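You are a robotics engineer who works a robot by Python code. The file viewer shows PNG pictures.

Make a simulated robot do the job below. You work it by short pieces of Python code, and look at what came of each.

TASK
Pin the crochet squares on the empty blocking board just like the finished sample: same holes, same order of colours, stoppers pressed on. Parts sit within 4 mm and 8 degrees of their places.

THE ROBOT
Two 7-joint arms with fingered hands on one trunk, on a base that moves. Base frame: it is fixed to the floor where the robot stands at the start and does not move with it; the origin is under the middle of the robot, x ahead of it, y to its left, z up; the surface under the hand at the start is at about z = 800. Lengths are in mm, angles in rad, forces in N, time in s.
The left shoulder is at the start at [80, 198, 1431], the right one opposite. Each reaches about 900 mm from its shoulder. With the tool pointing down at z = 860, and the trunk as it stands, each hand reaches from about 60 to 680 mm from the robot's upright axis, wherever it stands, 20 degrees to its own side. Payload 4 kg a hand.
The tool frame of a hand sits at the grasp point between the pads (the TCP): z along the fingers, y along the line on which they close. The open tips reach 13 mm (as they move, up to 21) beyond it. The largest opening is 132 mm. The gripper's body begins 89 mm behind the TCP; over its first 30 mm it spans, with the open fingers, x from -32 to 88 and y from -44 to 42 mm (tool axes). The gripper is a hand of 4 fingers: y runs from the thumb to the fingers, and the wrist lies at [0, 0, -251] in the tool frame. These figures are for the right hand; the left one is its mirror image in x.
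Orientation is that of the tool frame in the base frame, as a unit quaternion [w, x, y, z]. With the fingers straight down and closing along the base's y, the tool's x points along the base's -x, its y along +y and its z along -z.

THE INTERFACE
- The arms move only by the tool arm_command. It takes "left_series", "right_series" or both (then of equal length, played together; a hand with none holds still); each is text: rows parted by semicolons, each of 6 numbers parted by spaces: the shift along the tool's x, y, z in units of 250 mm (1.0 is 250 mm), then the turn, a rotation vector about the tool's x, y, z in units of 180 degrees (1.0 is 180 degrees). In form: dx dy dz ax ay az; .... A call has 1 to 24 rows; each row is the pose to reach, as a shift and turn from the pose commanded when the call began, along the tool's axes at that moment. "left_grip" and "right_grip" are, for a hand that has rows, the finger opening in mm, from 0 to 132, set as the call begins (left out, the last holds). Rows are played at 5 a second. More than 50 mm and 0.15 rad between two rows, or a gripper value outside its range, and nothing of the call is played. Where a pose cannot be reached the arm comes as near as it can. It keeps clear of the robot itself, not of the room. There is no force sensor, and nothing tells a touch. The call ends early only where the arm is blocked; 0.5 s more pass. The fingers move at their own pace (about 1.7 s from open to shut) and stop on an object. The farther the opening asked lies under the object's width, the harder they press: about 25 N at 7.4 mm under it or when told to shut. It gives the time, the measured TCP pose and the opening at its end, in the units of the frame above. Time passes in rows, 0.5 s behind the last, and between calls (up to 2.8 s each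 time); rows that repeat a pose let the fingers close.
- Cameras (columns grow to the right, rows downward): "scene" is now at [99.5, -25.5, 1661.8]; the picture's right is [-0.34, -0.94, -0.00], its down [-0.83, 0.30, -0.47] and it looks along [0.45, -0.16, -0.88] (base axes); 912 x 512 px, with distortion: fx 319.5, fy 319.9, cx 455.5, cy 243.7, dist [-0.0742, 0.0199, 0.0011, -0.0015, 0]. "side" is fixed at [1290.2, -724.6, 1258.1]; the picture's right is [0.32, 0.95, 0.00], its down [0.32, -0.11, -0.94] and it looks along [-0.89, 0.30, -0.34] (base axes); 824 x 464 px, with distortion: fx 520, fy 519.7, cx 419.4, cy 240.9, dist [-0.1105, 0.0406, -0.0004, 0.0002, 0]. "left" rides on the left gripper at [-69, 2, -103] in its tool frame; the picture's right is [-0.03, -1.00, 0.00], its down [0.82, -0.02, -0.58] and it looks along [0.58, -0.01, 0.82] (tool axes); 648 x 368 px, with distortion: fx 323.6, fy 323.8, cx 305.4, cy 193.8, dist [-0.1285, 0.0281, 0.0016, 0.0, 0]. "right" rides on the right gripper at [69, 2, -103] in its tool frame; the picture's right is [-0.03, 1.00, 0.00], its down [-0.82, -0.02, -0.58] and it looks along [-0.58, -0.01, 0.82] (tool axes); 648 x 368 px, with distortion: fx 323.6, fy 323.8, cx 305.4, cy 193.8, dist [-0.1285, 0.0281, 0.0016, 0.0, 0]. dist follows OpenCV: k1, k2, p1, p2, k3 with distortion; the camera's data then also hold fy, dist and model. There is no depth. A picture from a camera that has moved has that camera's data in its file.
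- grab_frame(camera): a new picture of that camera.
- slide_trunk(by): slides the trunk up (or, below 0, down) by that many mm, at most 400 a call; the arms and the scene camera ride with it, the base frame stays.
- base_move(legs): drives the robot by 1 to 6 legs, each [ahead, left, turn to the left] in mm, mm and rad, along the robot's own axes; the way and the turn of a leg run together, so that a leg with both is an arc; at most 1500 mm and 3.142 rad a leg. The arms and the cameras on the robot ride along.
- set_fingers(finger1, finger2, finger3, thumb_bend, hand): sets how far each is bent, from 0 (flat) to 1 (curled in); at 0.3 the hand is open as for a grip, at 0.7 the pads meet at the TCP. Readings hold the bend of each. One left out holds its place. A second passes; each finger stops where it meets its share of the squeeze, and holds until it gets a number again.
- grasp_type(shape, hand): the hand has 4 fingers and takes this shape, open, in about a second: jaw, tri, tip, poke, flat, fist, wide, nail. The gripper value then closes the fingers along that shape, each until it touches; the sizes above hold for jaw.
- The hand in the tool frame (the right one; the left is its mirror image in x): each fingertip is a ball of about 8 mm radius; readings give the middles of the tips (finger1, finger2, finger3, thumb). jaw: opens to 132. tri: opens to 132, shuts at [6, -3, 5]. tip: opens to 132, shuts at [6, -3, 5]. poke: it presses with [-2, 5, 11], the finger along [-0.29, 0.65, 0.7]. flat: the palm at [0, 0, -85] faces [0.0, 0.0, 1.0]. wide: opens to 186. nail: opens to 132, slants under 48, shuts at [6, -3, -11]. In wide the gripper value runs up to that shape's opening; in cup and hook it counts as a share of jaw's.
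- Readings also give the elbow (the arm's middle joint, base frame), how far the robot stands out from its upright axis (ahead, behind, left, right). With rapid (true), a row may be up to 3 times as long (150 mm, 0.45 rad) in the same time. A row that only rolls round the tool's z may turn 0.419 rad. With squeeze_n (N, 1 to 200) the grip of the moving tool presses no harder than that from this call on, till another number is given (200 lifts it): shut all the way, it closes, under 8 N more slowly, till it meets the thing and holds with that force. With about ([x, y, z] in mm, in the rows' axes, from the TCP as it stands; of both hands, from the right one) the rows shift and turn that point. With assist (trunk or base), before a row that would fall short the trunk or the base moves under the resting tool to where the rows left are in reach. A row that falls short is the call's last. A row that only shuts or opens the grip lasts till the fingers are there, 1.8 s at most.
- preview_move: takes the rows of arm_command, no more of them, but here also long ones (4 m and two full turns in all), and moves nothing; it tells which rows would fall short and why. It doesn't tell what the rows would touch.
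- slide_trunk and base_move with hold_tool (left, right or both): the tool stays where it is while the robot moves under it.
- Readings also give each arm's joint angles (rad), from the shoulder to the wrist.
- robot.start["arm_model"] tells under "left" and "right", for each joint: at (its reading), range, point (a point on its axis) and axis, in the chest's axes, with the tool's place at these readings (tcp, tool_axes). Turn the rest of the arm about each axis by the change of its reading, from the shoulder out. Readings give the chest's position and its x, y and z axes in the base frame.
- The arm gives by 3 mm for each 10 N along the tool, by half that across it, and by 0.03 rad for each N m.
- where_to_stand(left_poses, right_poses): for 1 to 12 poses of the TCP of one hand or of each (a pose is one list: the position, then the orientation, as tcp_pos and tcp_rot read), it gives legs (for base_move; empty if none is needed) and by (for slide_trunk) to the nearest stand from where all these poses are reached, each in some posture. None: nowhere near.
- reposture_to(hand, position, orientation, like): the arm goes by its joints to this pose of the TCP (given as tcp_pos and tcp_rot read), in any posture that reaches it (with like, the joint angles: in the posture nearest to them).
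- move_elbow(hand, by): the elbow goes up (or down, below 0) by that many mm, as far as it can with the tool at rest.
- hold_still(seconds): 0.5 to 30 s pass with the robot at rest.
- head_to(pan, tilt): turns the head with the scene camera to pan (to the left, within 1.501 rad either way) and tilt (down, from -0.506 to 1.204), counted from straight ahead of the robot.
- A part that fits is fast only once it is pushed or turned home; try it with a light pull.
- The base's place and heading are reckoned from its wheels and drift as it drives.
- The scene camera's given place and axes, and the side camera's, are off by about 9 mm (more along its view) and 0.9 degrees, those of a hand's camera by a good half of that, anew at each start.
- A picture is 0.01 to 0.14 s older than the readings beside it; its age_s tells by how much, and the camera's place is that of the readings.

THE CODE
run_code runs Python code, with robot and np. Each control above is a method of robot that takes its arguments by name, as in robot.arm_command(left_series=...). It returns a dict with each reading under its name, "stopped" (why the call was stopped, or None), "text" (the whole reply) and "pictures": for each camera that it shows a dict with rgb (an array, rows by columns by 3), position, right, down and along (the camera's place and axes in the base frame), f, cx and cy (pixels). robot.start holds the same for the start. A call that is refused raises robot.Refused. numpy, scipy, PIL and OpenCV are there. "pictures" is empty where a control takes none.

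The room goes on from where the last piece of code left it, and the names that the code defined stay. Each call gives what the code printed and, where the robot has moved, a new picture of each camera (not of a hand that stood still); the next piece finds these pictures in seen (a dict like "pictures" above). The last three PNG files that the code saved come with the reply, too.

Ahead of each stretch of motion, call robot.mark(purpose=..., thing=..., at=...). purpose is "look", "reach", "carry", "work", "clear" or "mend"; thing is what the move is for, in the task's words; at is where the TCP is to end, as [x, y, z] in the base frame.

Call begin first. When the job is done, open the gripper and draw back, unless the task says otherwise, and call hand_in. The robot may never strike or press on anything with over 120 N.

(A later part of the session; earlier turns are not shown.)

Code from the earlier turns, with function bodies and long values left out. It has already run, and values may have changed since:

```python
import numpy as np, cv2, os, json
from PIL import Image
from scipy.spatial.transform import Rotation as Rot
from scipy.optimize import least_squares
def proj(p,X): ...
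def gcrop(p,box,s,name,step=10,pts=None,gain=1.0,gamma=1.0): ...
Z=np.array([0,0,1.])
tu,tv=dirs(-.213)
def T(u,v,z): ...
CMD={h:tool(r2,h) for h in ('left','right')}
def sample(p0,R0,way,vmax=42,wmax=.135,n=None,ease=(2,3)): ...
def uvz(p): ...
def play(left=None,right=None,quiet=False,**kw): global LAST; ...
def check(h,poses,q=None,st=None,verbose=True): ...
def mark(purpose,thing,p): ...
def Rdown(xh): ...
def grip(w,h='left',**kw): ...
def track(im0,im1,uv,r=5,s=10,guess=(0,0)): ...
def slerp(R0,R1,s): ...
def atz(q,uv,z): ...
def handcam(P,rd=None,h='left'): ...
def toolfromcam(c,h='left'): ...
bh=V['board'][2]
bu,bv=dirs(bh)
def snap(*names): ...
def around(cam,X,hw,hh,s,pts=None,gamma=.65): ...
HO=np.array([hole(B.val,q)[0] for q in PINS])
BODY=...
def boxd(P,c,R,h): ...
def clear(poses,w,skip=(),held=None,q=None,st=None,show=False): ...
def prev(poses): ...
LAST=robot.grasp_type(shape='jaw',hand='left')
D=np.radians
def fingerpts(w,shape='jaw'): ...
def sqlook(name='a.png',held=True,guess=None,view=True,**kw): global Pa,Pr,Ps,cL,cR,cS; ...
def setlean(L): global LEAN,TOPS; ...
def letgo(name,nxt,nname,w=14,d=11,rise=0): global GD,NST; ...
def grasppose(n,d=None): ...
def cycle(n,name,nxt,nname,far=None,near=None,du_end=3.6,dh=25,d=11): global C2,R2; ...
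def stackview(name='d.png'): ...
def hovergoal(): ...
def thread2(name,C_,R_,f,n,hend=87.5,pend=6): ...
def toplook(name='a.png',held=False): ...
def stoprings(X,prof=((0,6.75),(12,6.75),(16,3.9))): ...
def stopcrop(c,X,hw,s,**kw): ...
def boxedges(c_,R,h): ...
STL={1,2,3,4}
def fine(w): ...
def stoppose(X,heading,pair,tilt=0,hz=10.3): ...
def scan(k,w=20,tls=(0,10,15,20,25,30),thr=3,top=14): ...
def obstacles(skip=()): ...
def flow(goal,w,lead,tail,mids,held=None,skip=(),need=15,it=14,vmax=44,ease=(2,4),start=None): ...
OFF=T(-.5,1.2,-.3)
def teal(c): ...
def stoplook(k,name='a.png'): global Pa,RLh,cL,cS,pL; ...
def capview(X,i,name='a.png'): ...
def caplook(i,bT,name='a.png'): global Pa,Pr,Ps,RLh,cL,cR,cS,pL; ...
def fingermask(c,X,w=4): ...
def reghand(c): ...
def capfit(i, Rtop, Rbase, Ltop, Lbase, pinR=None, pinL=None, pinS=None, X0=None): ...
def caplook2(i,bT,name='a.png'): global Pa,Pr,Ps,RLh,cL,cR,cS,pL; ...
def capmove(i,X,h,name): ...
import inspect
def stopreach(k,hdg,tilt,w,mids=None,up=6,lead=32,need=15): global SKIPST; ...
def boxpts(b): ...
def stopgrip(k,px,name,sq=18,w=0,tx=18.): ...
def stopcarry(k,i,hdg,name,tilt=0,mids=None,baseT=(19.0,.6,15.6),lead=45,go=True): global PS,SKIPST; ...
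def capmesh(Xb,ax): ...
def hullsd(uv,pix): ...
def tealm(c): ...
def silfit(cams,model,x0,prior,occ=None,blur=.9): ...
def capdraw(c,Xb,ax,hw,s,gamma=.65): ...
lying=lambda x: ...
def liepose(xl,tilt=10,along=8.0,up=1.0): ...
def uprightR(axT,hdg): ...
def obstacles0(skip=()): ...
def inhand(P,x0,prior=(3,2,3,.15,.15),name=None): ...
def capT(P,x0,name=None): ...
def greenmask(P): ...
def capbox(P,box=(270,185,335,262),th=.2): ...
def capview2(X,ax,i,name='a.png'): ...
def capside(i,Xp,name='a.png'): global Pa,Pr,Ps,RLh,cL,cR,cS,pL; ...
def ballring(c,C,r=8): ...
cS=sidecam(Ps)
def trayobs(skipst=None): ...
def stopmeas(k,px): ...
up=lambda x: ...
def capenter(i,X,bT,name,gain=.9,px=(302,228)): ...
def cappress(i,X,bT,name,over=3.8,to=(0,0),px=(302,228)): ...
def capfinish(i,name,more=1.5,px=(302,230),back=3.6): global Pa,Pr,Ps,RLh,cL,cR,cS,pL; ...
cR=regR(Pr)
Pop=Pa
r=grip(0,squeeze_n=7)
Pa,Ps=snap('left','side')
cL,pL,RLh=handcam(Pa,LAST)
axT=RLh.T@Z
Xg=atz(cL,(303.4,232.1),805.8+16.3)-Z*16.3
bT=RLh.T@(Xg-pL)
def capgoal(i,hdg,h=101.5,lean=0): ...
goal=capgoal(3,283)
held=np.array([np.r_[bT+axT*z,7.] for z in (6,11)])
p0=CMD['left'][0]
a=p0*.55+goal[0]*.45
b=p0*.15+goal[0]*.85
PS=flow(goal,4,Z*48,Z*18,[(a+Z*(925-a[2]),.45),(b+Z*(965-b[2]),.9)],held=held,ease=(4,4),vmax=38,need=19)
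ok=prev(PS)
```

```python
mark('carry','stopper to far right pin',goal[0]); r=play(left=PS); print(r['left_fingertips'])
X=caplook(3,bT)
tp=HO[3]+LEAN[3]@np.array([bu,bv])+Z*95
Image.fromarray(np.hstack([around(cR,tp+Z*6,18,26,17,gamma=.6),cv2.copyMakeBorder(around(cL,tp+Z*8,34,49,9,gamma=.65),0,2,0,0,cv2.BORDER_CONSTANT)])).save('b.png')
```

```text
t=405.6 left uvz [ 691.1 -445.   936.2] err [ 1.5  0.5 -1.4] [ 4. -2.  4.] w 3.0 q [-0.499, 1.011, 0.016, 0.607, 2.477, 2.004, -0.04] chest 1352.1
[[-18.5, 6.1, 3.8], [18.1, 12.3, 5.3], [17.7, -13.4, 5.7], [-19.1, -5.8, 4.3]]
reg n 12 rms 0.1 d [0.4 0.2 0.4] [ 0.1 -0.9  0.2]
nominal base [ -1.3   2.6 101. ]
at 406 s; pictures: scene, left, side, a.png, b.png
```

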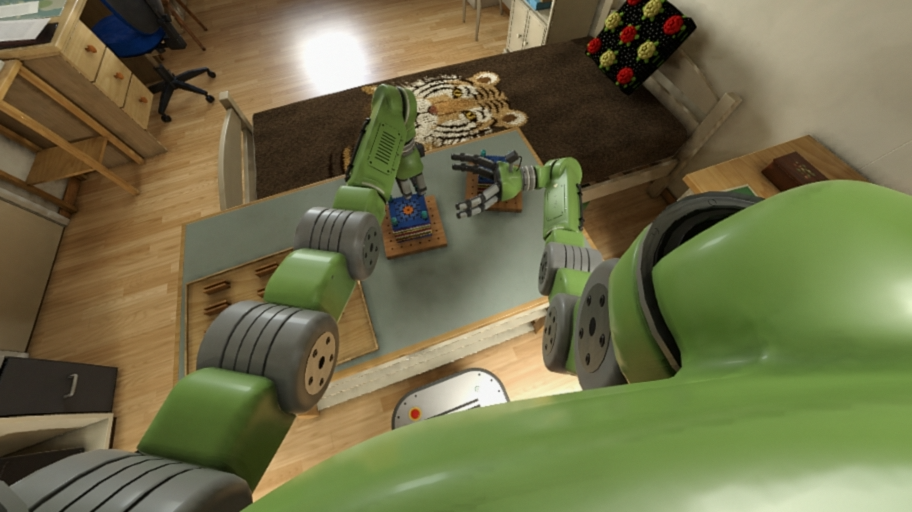

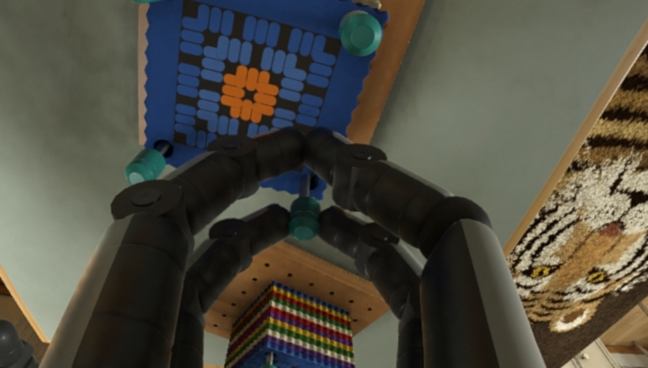

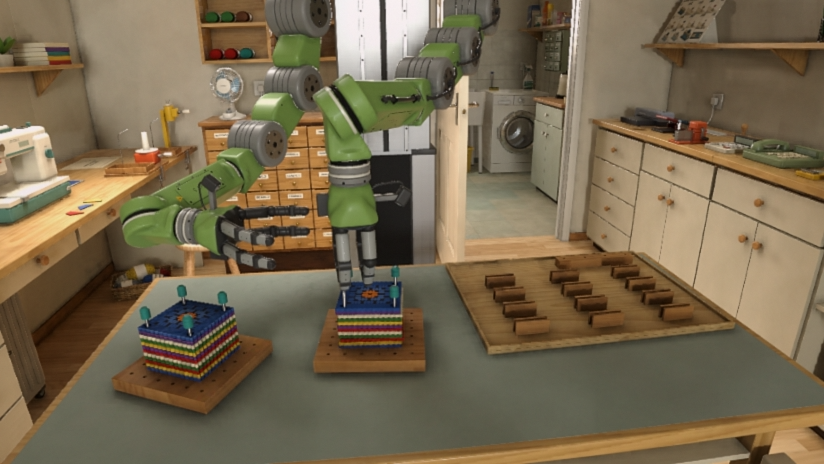

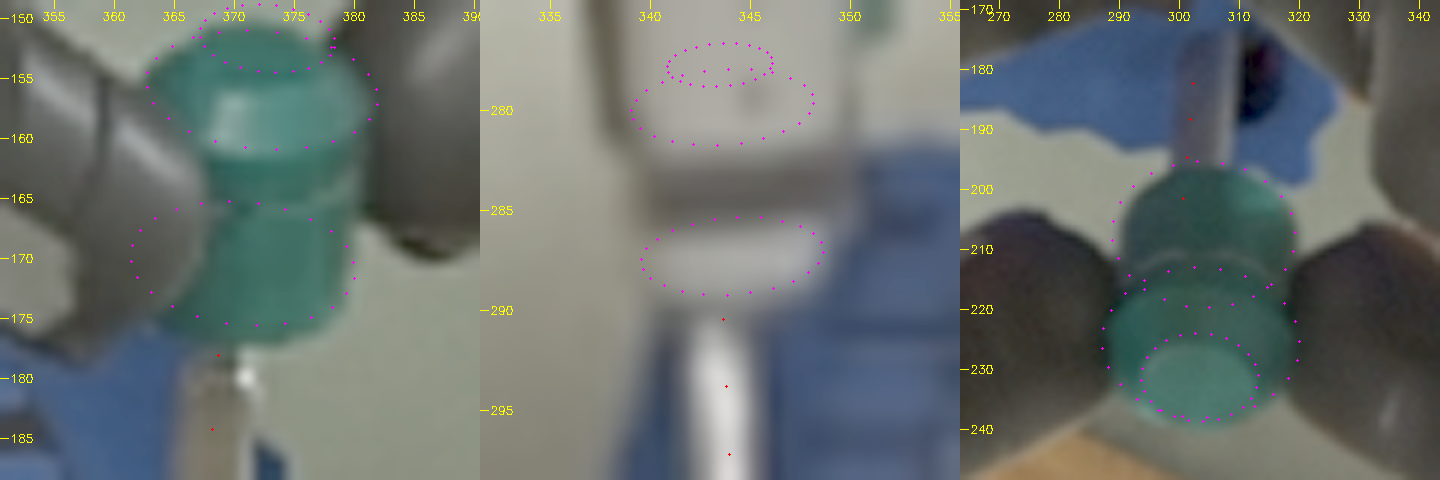

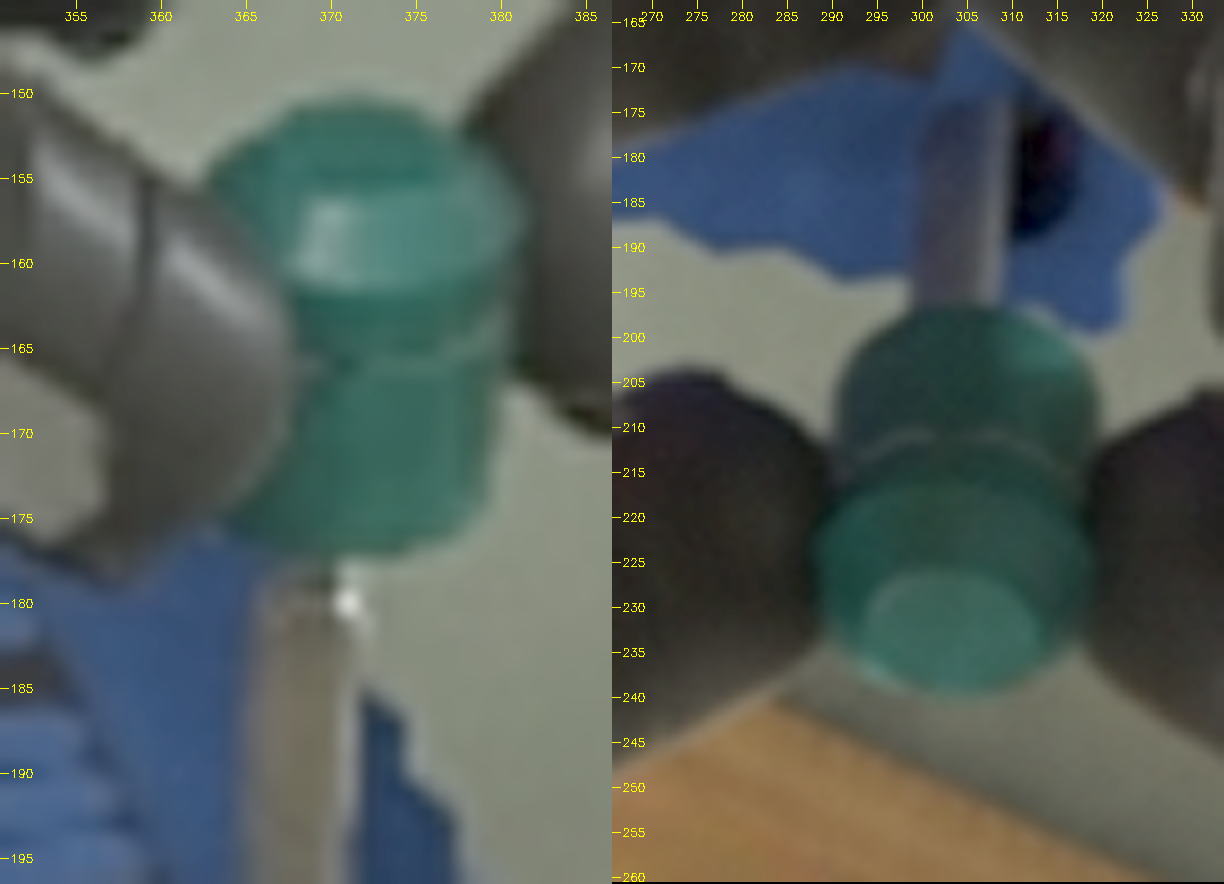

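```python
cL=reghand(cL); pL,RLh=toolfromcam(cL)
X=capfit(3,(371.8,153.0),(370.3,177.3),(303.3,232.3),(305.0,196.0),368.7,(303.9,193),343.4,X)
bT=RLh.T@(X-pL); print(bT.round(2))
capmove(3,X,96.8,'stopper to far right pin'); X=caplook2(3,bT)
```

```text
hand pts 4434
hand cam moved [-1.41  0.82  0.07] [-0.4  0.4 -1.6]
base [-2.04  2.45 99.98] tilt deg [-1.1 -1. ] res [-0.9  1.1 -1.5 -0.5  0.8 -0.5  0.4  1.1 -0.8 -0.4]
pin lean [-2.81  1.04] [ 0.  -0.   0.1 -0.1 -0.2]
[18.7  -1.34 16.76]
t=406.4 left uvz [ 688.8 -446.7  934.2] err [ 0.1  0.1 -0.3] [ 4. -2.  4.] w 3.0 q [-0.501, 1.023, 0.003, 0.595, 2.487, 1.986, -0.028] chest 1352.1
reg n 12 rms 0.1075 d [0.2 0.2 0.4] [ 0.1 -1.2  0.5]
hand pts 4384
hand cam moved [-0.04  2.02 -0.14] [-0.3  0.3 -1.5]
base [-2.2   0.52 97.77] pin [-2.81  1.04]
at 406 s; pictures: scene, side, a.png
```

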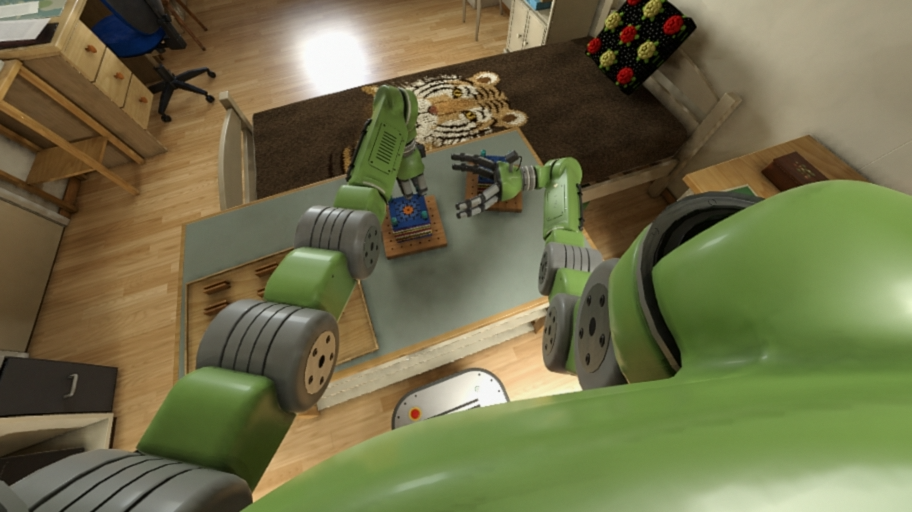

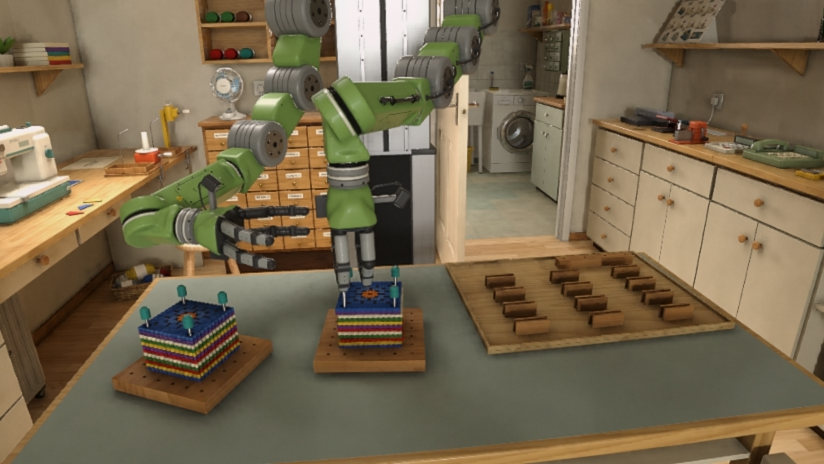

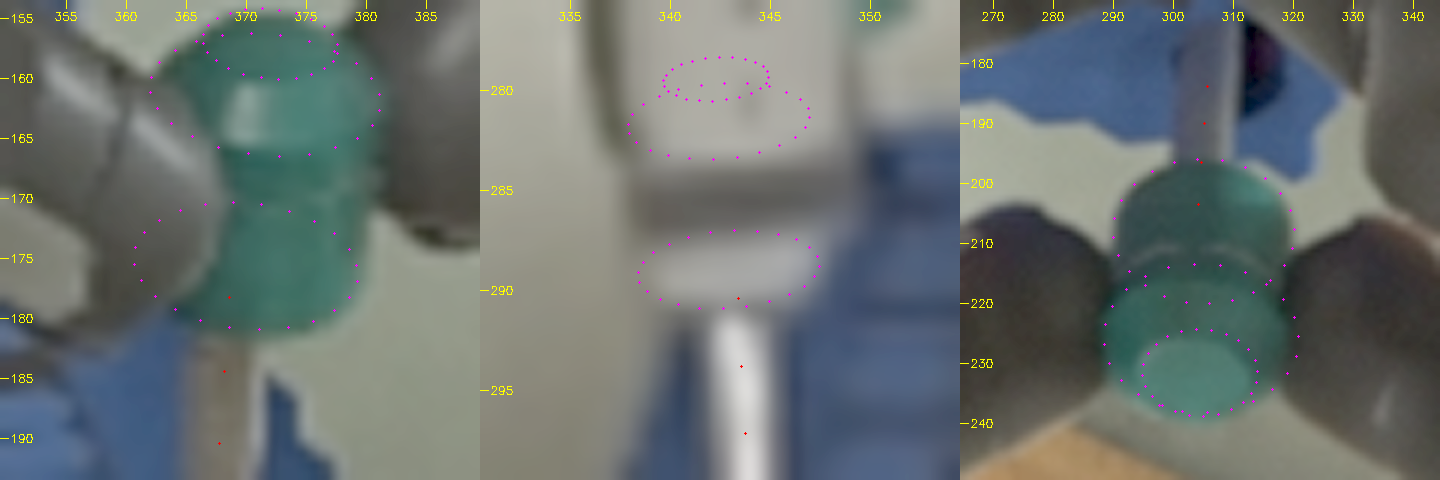

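```python
X=X-bv*.4-Z*.3
X,mv=capenter(3,X,bT,'stopper on far right pin',px=(303,231))
```

```text
t=407.5 left uvz [ 687.6 -445.8  926.5] err [-0.6  0.1  0. ] [ 5. -1.  4.] w 3.0 q [-0.501, 1.023, -0.01, 0.59, 2.501, 1.958, -0.014] chest 1352.1
reg n 12 rms 0.115 d [0.3 0.2 0.3] [ 0.  -1.   0.2]
hand pts 4226
hand cam moved [-0.07  1.61  0.19] [ 0.1  0.2 -0.5]
base [-3.2   1.24 89.45] pin [-2.81  1.04]
moved in hand [-0.1  0.1] 0.99
at 408 s; pictures: scene, left, side, a.png
```

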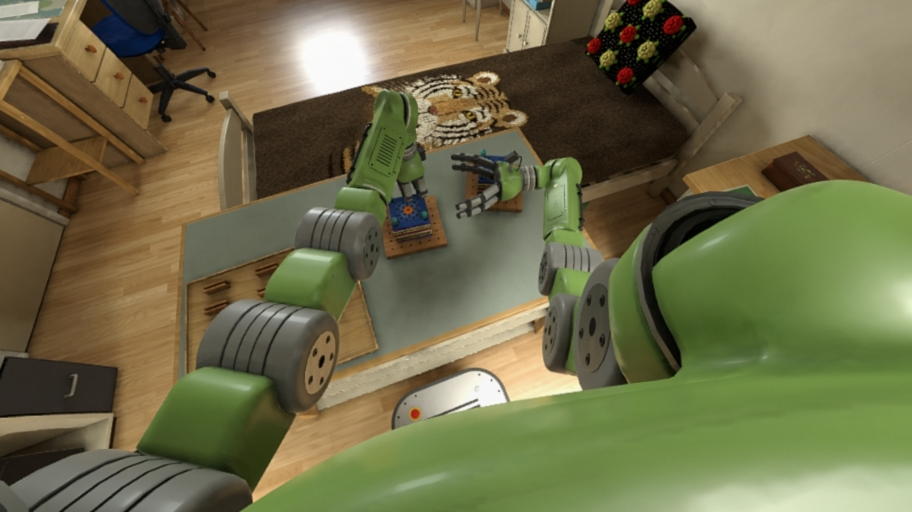

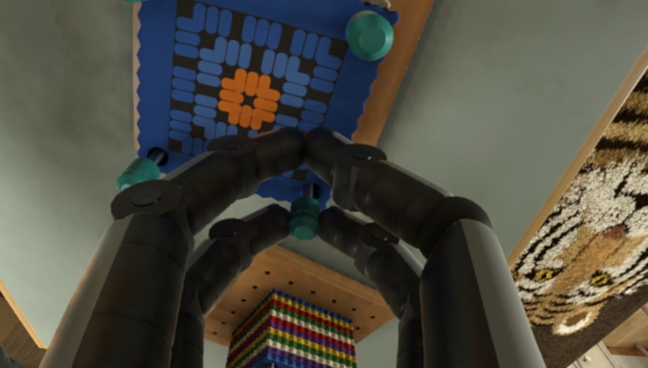

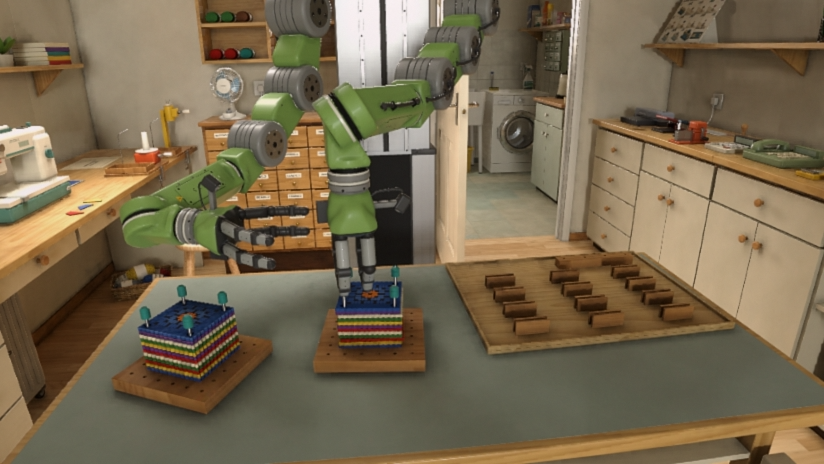

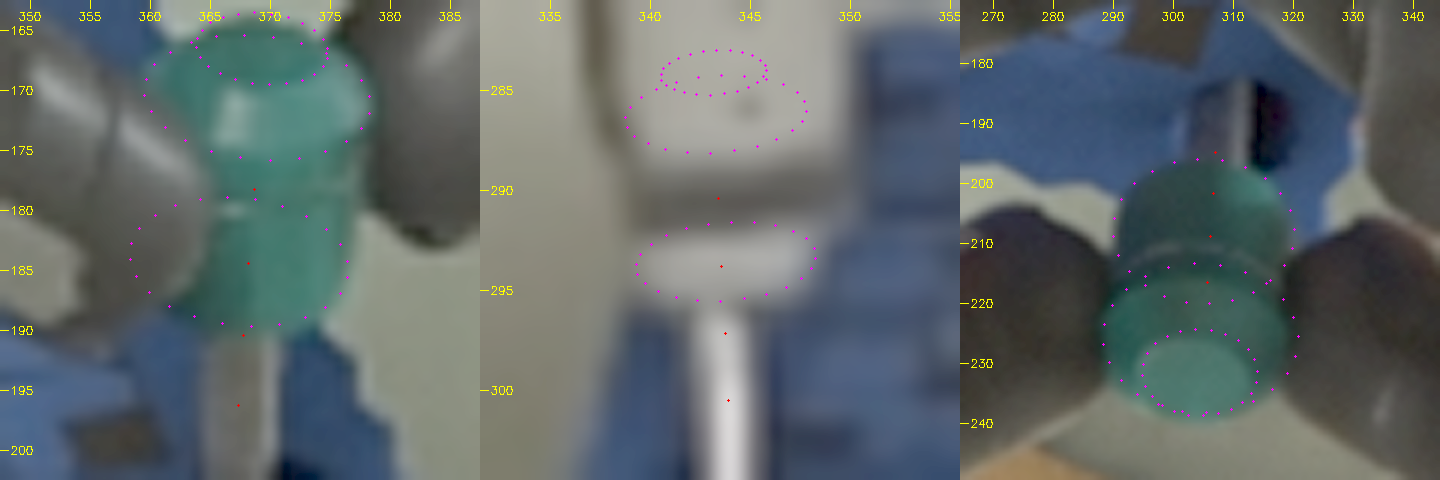

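```python
X=cappress(3,X-Z*.4,bT,'stopper on far right pin',over=4.8,to=(.2,0),px=(303,231))
```

```text
t=409.2 left uvz [ 692.9 -447.4  919.1] err [1.5 0.1 1.5] [-0. -2.  4.] w 3.8 q [-0.499, 1.101, -0.077, 0.508, 2.553, 1.859, 0.035] chest 1351.7
[[-18.7, 4.8, 3.6], [18.7, 9.9, 3.6], [18.3, -11.9, 3.9], [-19.0, -5.5, 4.2]]
reg n 11 rms 0.125 d [1.3 0.4 0.6] [ 0.2 -1.1  1.5]
hand pts 4146
hand cam moved [-1.51  1.44  0.73] [-0.1  0.3 -0.6]
base [ 1.19 -0.34 82.87] pin [0.2 0. ]
moved in hand [0.3 3.9] 0.96
at 409 s; pictures: scene, left, side, a.png
```

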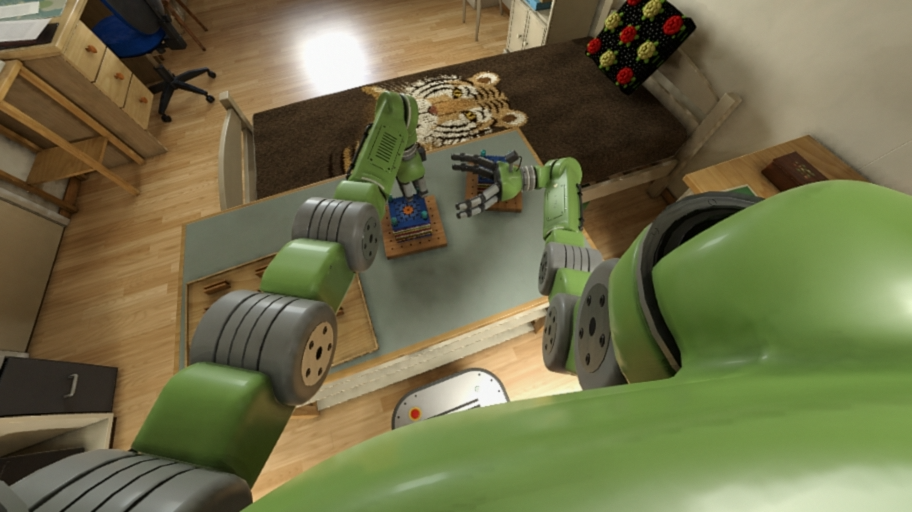

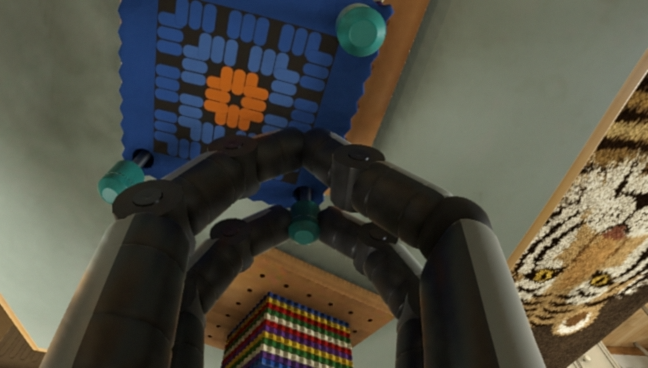

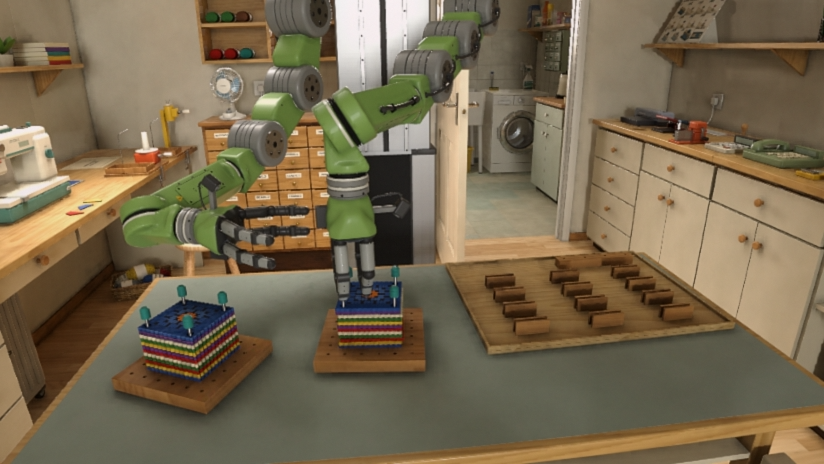

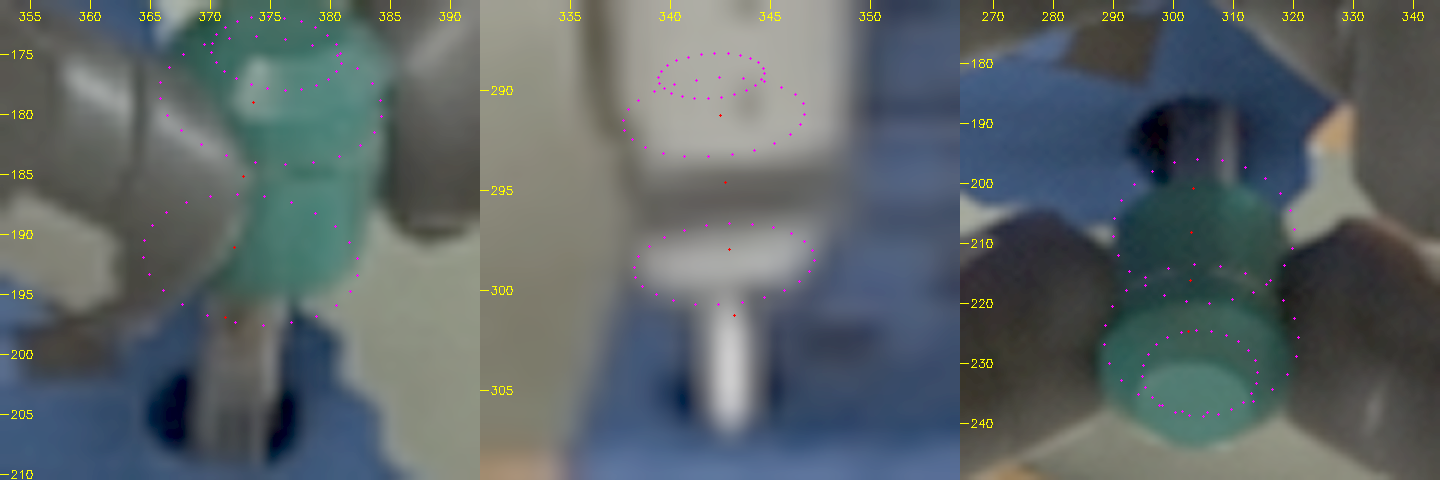

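```python
p,R=CMD['left']; P1_=Pa; d=-bu*1.0+bv*.2
mark('work','stopper on far right pin',p+d-Z*2.2); r=play(left=[(p+d-Z*1.,R),(p+d-Z*2.2,R)]); print(r['left_fingertips'])
X=caplook2(3,bT); u1,sc=track(P1_['rgb'],Pa['rgb'],(303,234),9,10); print('moved in hand',(u1-(303,234)).round(2),round(sc,2))
```

```text
t=409.7 left uvz [ 691.5 -447.4  919. ] err [ 1.  -0.2  3.6] [-2. -3.  4.] w 3.7 q [-0.499, 1.079, -0.061, 0.532, 2.546, 1.874, 0.026] chest 1351.6
[[-18.7, 4.8, 3.6], [18.7, 9.9, 3.6], [18.3, -11.9, 3.9], [-19.0, -5.5, 4.2]]
reg n 11 rms 0.1025 d [1.3 0.4 0.8] [ 0.3 -1.   1.6]
hand pts 4142
hand cam moved [-0.59  1.7   0.24] [-0.   0.3 -0.6]
base [ 0.42 -0.04 82.7 ] pin [0.2 0. ]
moved in hand [-0.33  1.29] 0.95
at 410 s; pictures: scene, side, a.png
```

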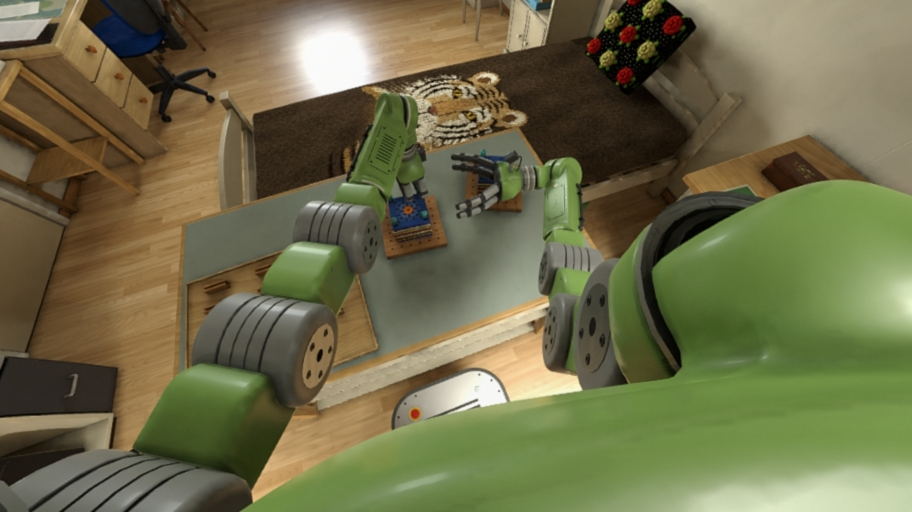

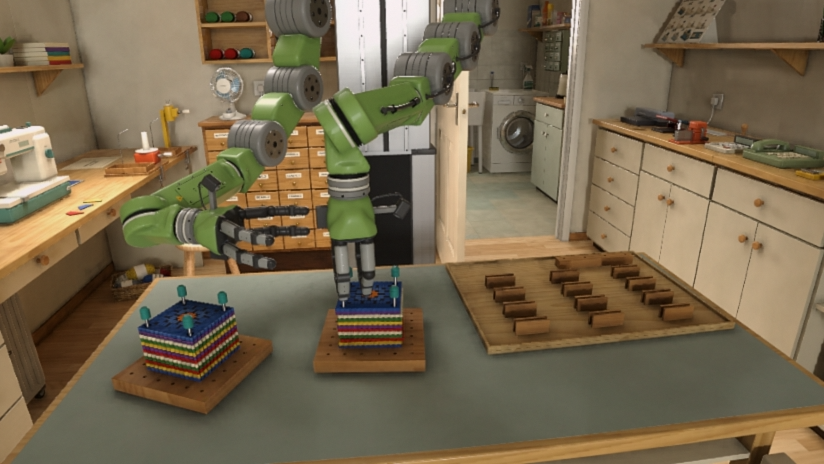

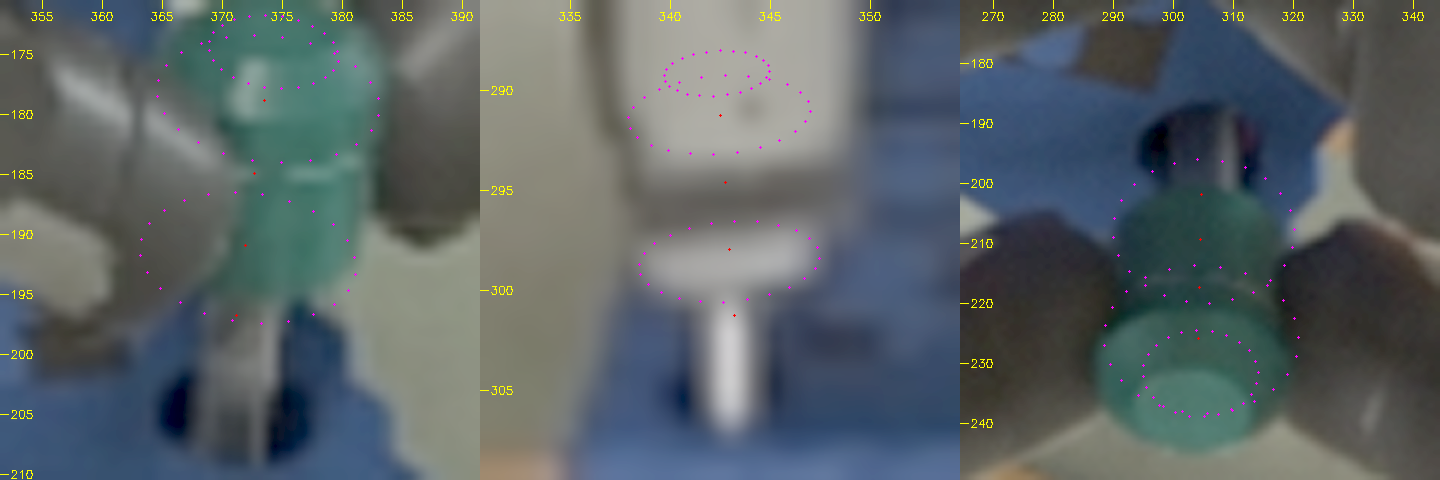

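```python
capfinish(3,'stopper on far right pin',more=0,back=3.6)
```

```text
t=410.7 left uvz [ 690.2 -445.5  918.1] err [-0.3  1.7 -0.9] [2. 2. 1.] w 21.4 q [-0.501, 1.07, -0.056, 0.538, 2.538, 1.888, 0.021] chest 1352.6
[[-17.6, 18.5, 5.7], [18.3, 19.1, 4.8], [18.3, -19.4, 4.8], [-19.5, -19.2, 5.3]]
reg n 11 rms 0.14 d [0.4 0.4 0.4] [ 0.1 -0.1  0.9]
hand pts 4137
hand cam moved [-0.27  1.52  0.21] [-0.1  0.2  0.1]
at 411 s; pictures: scene, left, side, a.png
```

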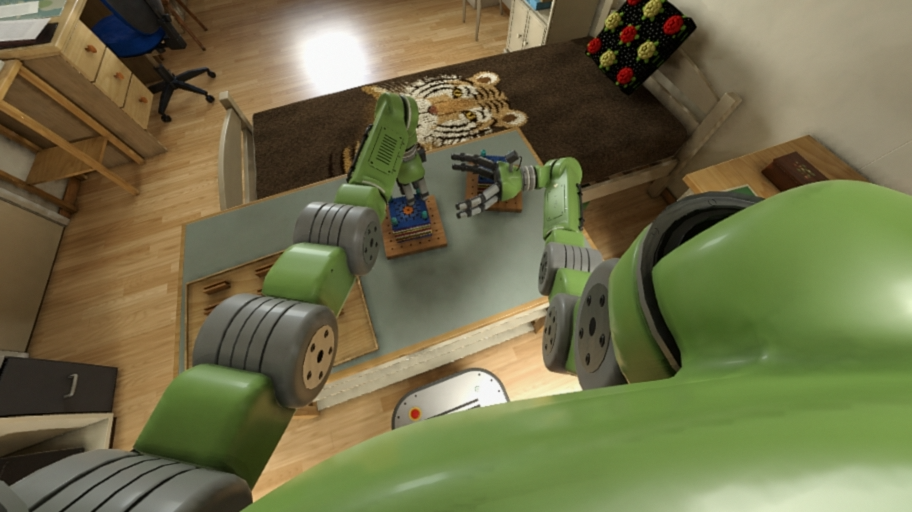

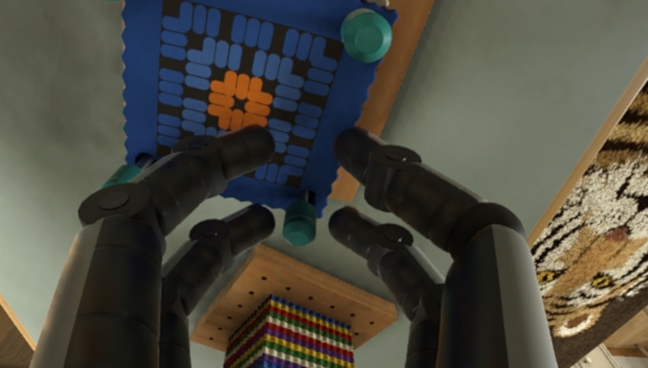

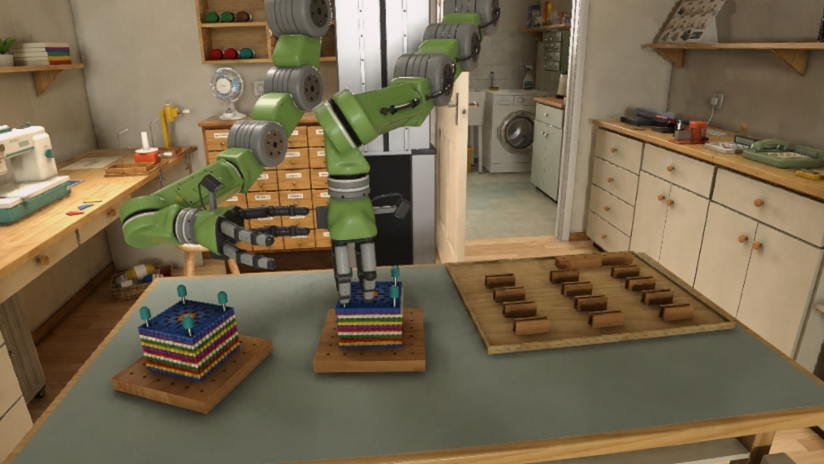

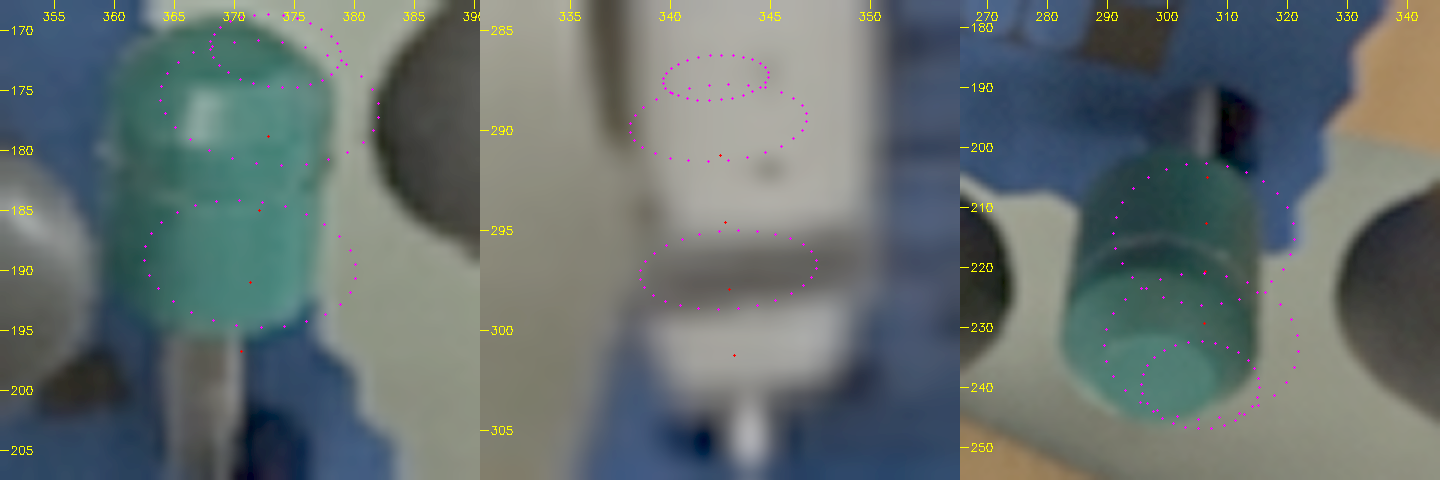

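```python
def avg(name,c,n=5):
    q=dict(c); q['rgb']=np.mean([snap(name)[0]['rgb'].astype(float) for _ in range(n)],0).round().astype(np.uint8); return q
aR,aL,aS=avg('right',cR),avg('left',cL),avg('side',cS)
def onpin(i):
    def m(x):
        ax=x[0]*bu+x[1]*bv+Z*108; ax/=np.linalg.norm(ax); return HO[i]+(x[0]*bu+x[1]*bv)+Z*(x[2]+8)-ax*8,ax
    return m
def fit2(i,Rtop=None,Rb=None,Ltop=None,Stop=None,x0=(0,0,85.2)):
    m=onpin(i)
    def f(x):
        Xb,ax=m(x); o=[(x[2]-85.2)/.5]; M=capmesh(Xb,ax)
        if Rtop is not None: o+=list((proj(aR,Xb+ax*16.3)[0]-Rtop)/.4)
        if Rb is not None: a=proj(aR,M[:28]); o+=[((a[:,0].min()+a[:,0].max())/2-Rb[0])/.4,(a[:,1].max()-Rb[1])/.4]
        if Ltop is not None: o+=list((proj(aL,Xb+ax*16.3)[0]-Ltop)/.6)
        if Stop is not None: o+=[(proj(aS,Xb+ax*8)[0,0]-Stop)/.25]
        return np.array(o)
    s=least_squares(f,np.array(x0,float)); print(i,s.x.round(2),'off',np.hypot(*s.x[:2]).round(2),s.fun.round(1)); return s.x
x3=fit2(3,(369.3,171.8),(367.9,195.4),(298.6,237.7)); x2=fit2(2,Ltop=(367.0,42.5))
Image.fromarray(np.vstack([np.hstack([capdraw(aR,*onpin(3)(x3),20,14),capdraw(aL,*onpin(3)(x3),35,8)]),np.hstack([capdraw(aL,*onpin(2)(x2),35,8),capdraw(aR,*onpin(0)((0,0,85.2)),20,14)])])).save('a.png')
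```

```text
3 [-2.84  0.31 85.13] off 2.86 [-0.1  0.2  0.6  0.1 -0.7 -0.2 -0.1]
2 [-1.72 -0.74 85.2 ] off 1.87 [ 0. -0. -0.]
at 411 s; pictures: a.png
```

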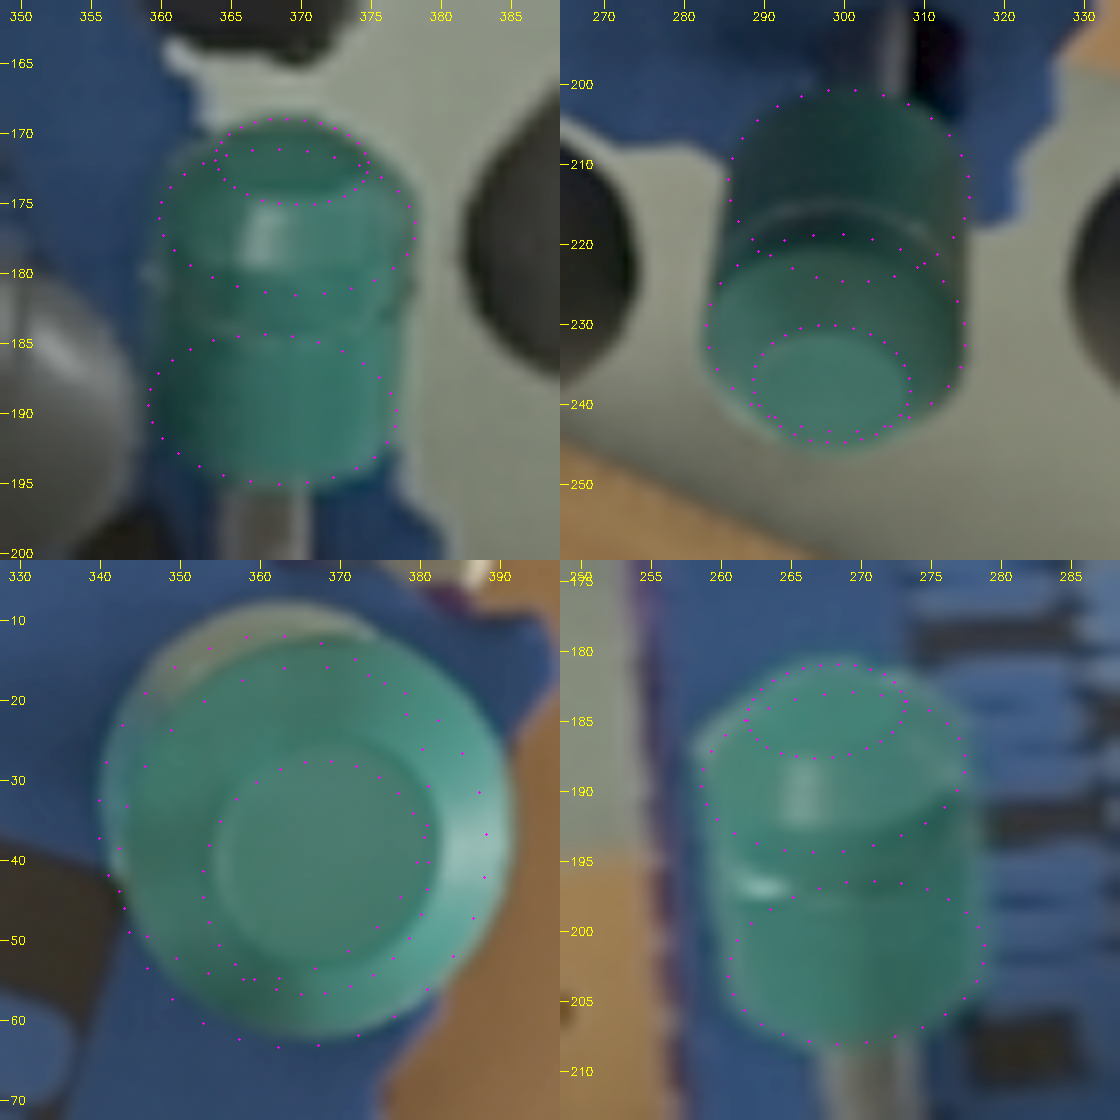

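```python
L=LEAN.copy(); L[3]=x3[:2]; L[2]=(-1.75,0); setlean(L)
p,R=CMD['left']; Rend=Rdown(D(262)-.213); pend=T(500,-170,1030)
st0=(p+Z*13,R)
PS=[st0,(p+Z*34,R)]+sample(p+Z*34,R,[(p+Z*70+tv*25-tu*15,slerp(R,Rend,.1)),(pend,Rend)],vmax=40,ease=(1.3,4))
for (q,Rq),w in zip(PS[:6],(30,45,60,80,100,120)):
    S=np.vstack([fingerpts(w),BODY]); P=S[:,:3]@Rq.T+q; print(w,sorted([(round(float((boxd(P,*b)-S[:,3]).min()),1),k) for k,b in obstacles().items()])[:3])
clear(PS[4:],132)
if prev(PS):
    mark('clear','stopper on far right pin',pend); r=play(left=PS,left_grip=132,squeeze_n=200)
```

```text
30 [(3.3, 'cap3'), (11.2, 'pin41'), (21.8, 'cap2')]
45 [(23.0, 'cap3'), (30.9, 'cap2'), (31.6, 'pin41')]
60 [(33.4, 'cap2'), (35.0, 'cap0'), (36.2, 'cap3')]
80 [(44.6, 'cap2'), (45.3, 'cap1'), (50.7, 'cap0')]
100 [(53.9, 'cap2'), (60.9, 'pin44'), (63.0, 'cap1')]
120 [(65.3, 'cap2'), (74.2, 'pin44'), (78.2, 'cap1')]
rows 9 ik 10.9 dq 0.78 [((np.float64(53.9), 0), 'cap2'), ((np.float64(61.0), 0), 'pin44'), ((np.float64(72.0), 0), 'cap1'), ((np.float64(81.1), 0), 'pin14')]
left hand would fall short: row 12, 13 (row 12: joint 3, 6 at its end (1 is at the shoulder); short by 10.0 mm and 0.0 rad; the last pose is in reach with the trunk moved by 50.0 mm; with assist the robot looks for a place from which the rows are in reach)
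left fingertips at the last pose, as now bent (base frame): [[442.0, -248.0, 1024.0], [429.0, -281.0, 1024.0], [464.0, -294.0, 1024.0], [477.0,
at 411 s; pictures: scene, side
```

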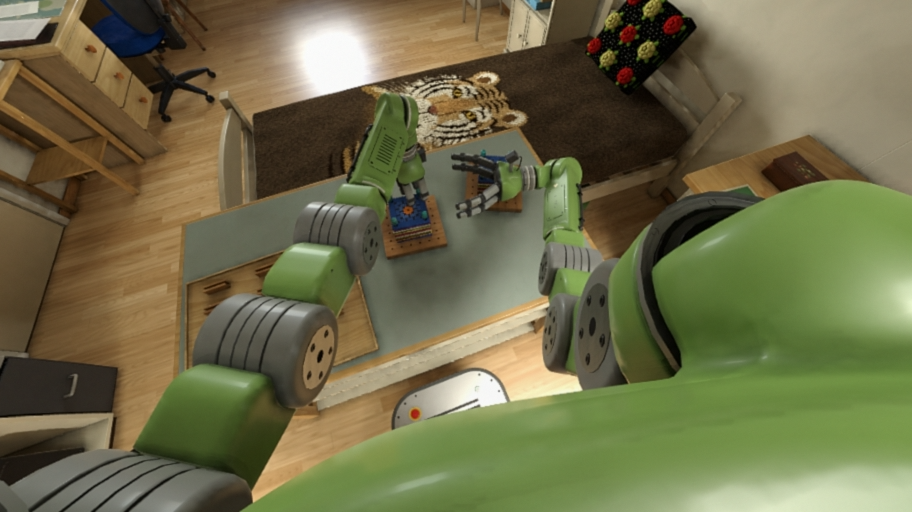

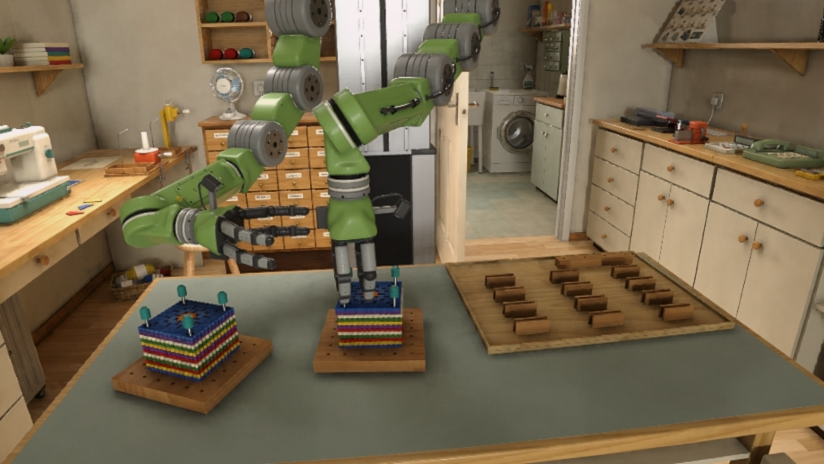

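```python
Rend=Rdown(D(280)-.213)@Rot.from_rotvec([0,D(18),0]).as_matrix(); pend=T(590,-190,975); print(uvz(Rend[:,2]))
PS=[st0,(p+Z*34,R)]+sample(p+Z*34,R,[(p+Z*62+tv*25-tu*12,slerp(R,Rend,.1)),(pend,Rend)],vmax=40,ease=(1.3,4))
clear(PS[3:],132)
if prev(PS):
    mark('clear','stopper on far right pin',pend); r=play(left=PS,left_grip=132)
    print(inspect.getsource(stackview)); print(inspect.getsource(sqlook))
```

```text
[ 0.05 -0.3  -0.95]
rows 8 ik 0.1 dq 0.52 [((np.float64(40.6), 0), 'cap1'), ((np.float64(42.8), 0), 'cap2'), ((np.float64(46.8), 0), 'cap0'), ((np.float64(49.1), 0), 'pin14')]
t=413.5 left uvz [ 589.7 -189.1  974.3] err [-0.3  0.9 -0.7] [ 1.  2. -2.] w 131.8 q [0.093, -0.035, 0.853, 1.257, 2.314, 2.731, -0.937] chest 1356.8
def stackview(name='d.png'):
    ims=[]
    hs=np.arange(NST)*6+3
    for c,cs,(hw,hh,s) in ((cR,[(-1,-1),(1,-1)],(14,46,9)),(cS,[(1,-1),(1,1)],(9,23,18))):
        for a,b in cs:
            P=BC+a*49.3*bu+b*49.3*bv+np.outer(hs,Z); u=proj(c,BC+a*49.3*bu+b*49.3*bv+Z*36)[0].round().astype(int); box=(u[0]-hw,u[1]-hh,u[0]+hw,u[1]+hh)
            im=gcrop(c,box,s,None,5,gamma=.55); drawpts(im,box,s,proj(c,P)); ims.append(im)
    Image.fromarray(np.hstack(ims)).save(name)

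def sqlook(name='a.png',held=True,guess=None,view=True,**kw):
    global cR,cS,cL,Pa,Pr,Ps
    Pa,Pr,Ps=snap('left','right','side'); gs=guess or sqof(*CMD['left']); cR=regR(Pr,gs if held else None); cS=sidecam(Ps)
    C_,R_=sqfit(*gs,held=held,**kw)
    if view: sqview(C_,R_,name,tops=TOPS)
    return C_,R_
at 414 s; pictures: scene, left, side
```

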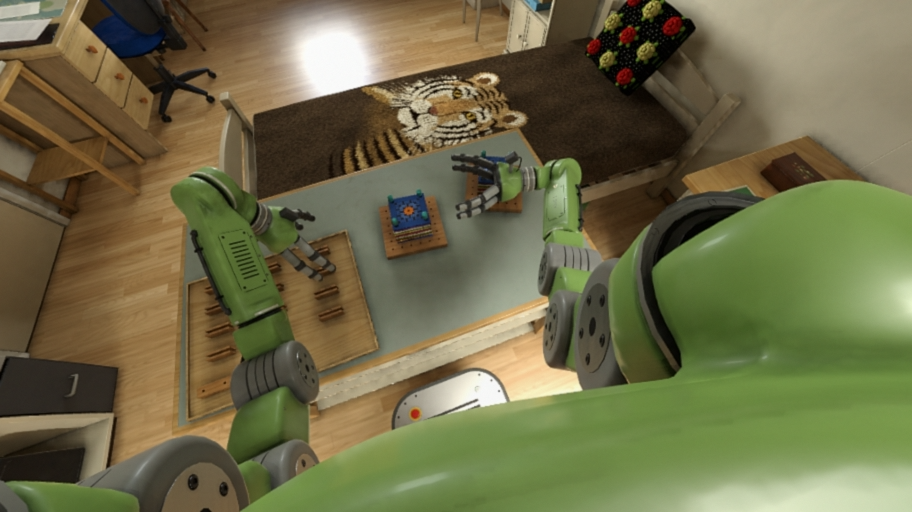

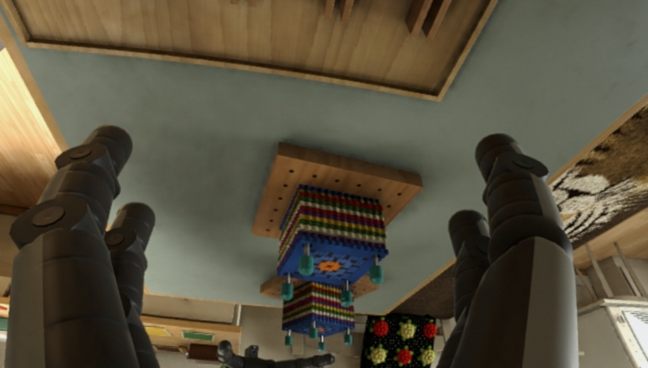

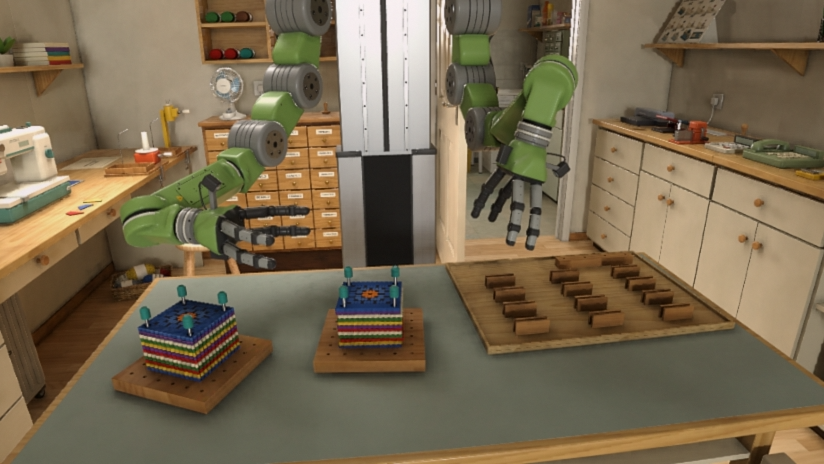

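```python
C2,R2=toplook('c.png')
aR,aL,aS=avg('right',cR),avg('left',handcam(Pa,LAST)[0]),avg('side',cS)
ims=[[capdraw(aR,*onpin(i)((*LEAN[i],85.2)),16,12) for i in range(4)],[capdraw(aS,*onpin(i)((*LEAN[i],85.2)),12,16) for i in range(4)]]
Image.fromarray(np.vstack([np.hstack(r_) for r_ in ims])).save('a.png')
Image.fromarray(np.hstack([gcrop(aS,(105,275,280,420),4,None,0,gamma=.7),gcrop(aS,(290,250,465,395),4,None,0,gamma=.7)])).save('b.png')
cR_,cS_=cR,cS; cR,cS=aR,aS; stackview('d.png'); cR,cS=cR_,cS_
```

```text
reg n 11 rms 0.1225 d [0.3 0.4 0.4] [-0.1 -0.4  0.9]
coarse [ 0.6 -1.2 -0.1]
fit shift [-0.12 -0.34  0.08] [ 0.05  0.23 -0.68] res [7.1 9.6] sd [0.04 0.07 0.06] it 5
 centre [ 0.5  -1.52 68.41] yaw,pitch,roll [-0.68  0.23  0.05]
at 414 s; pictures: a.png, b.png, d.png
```

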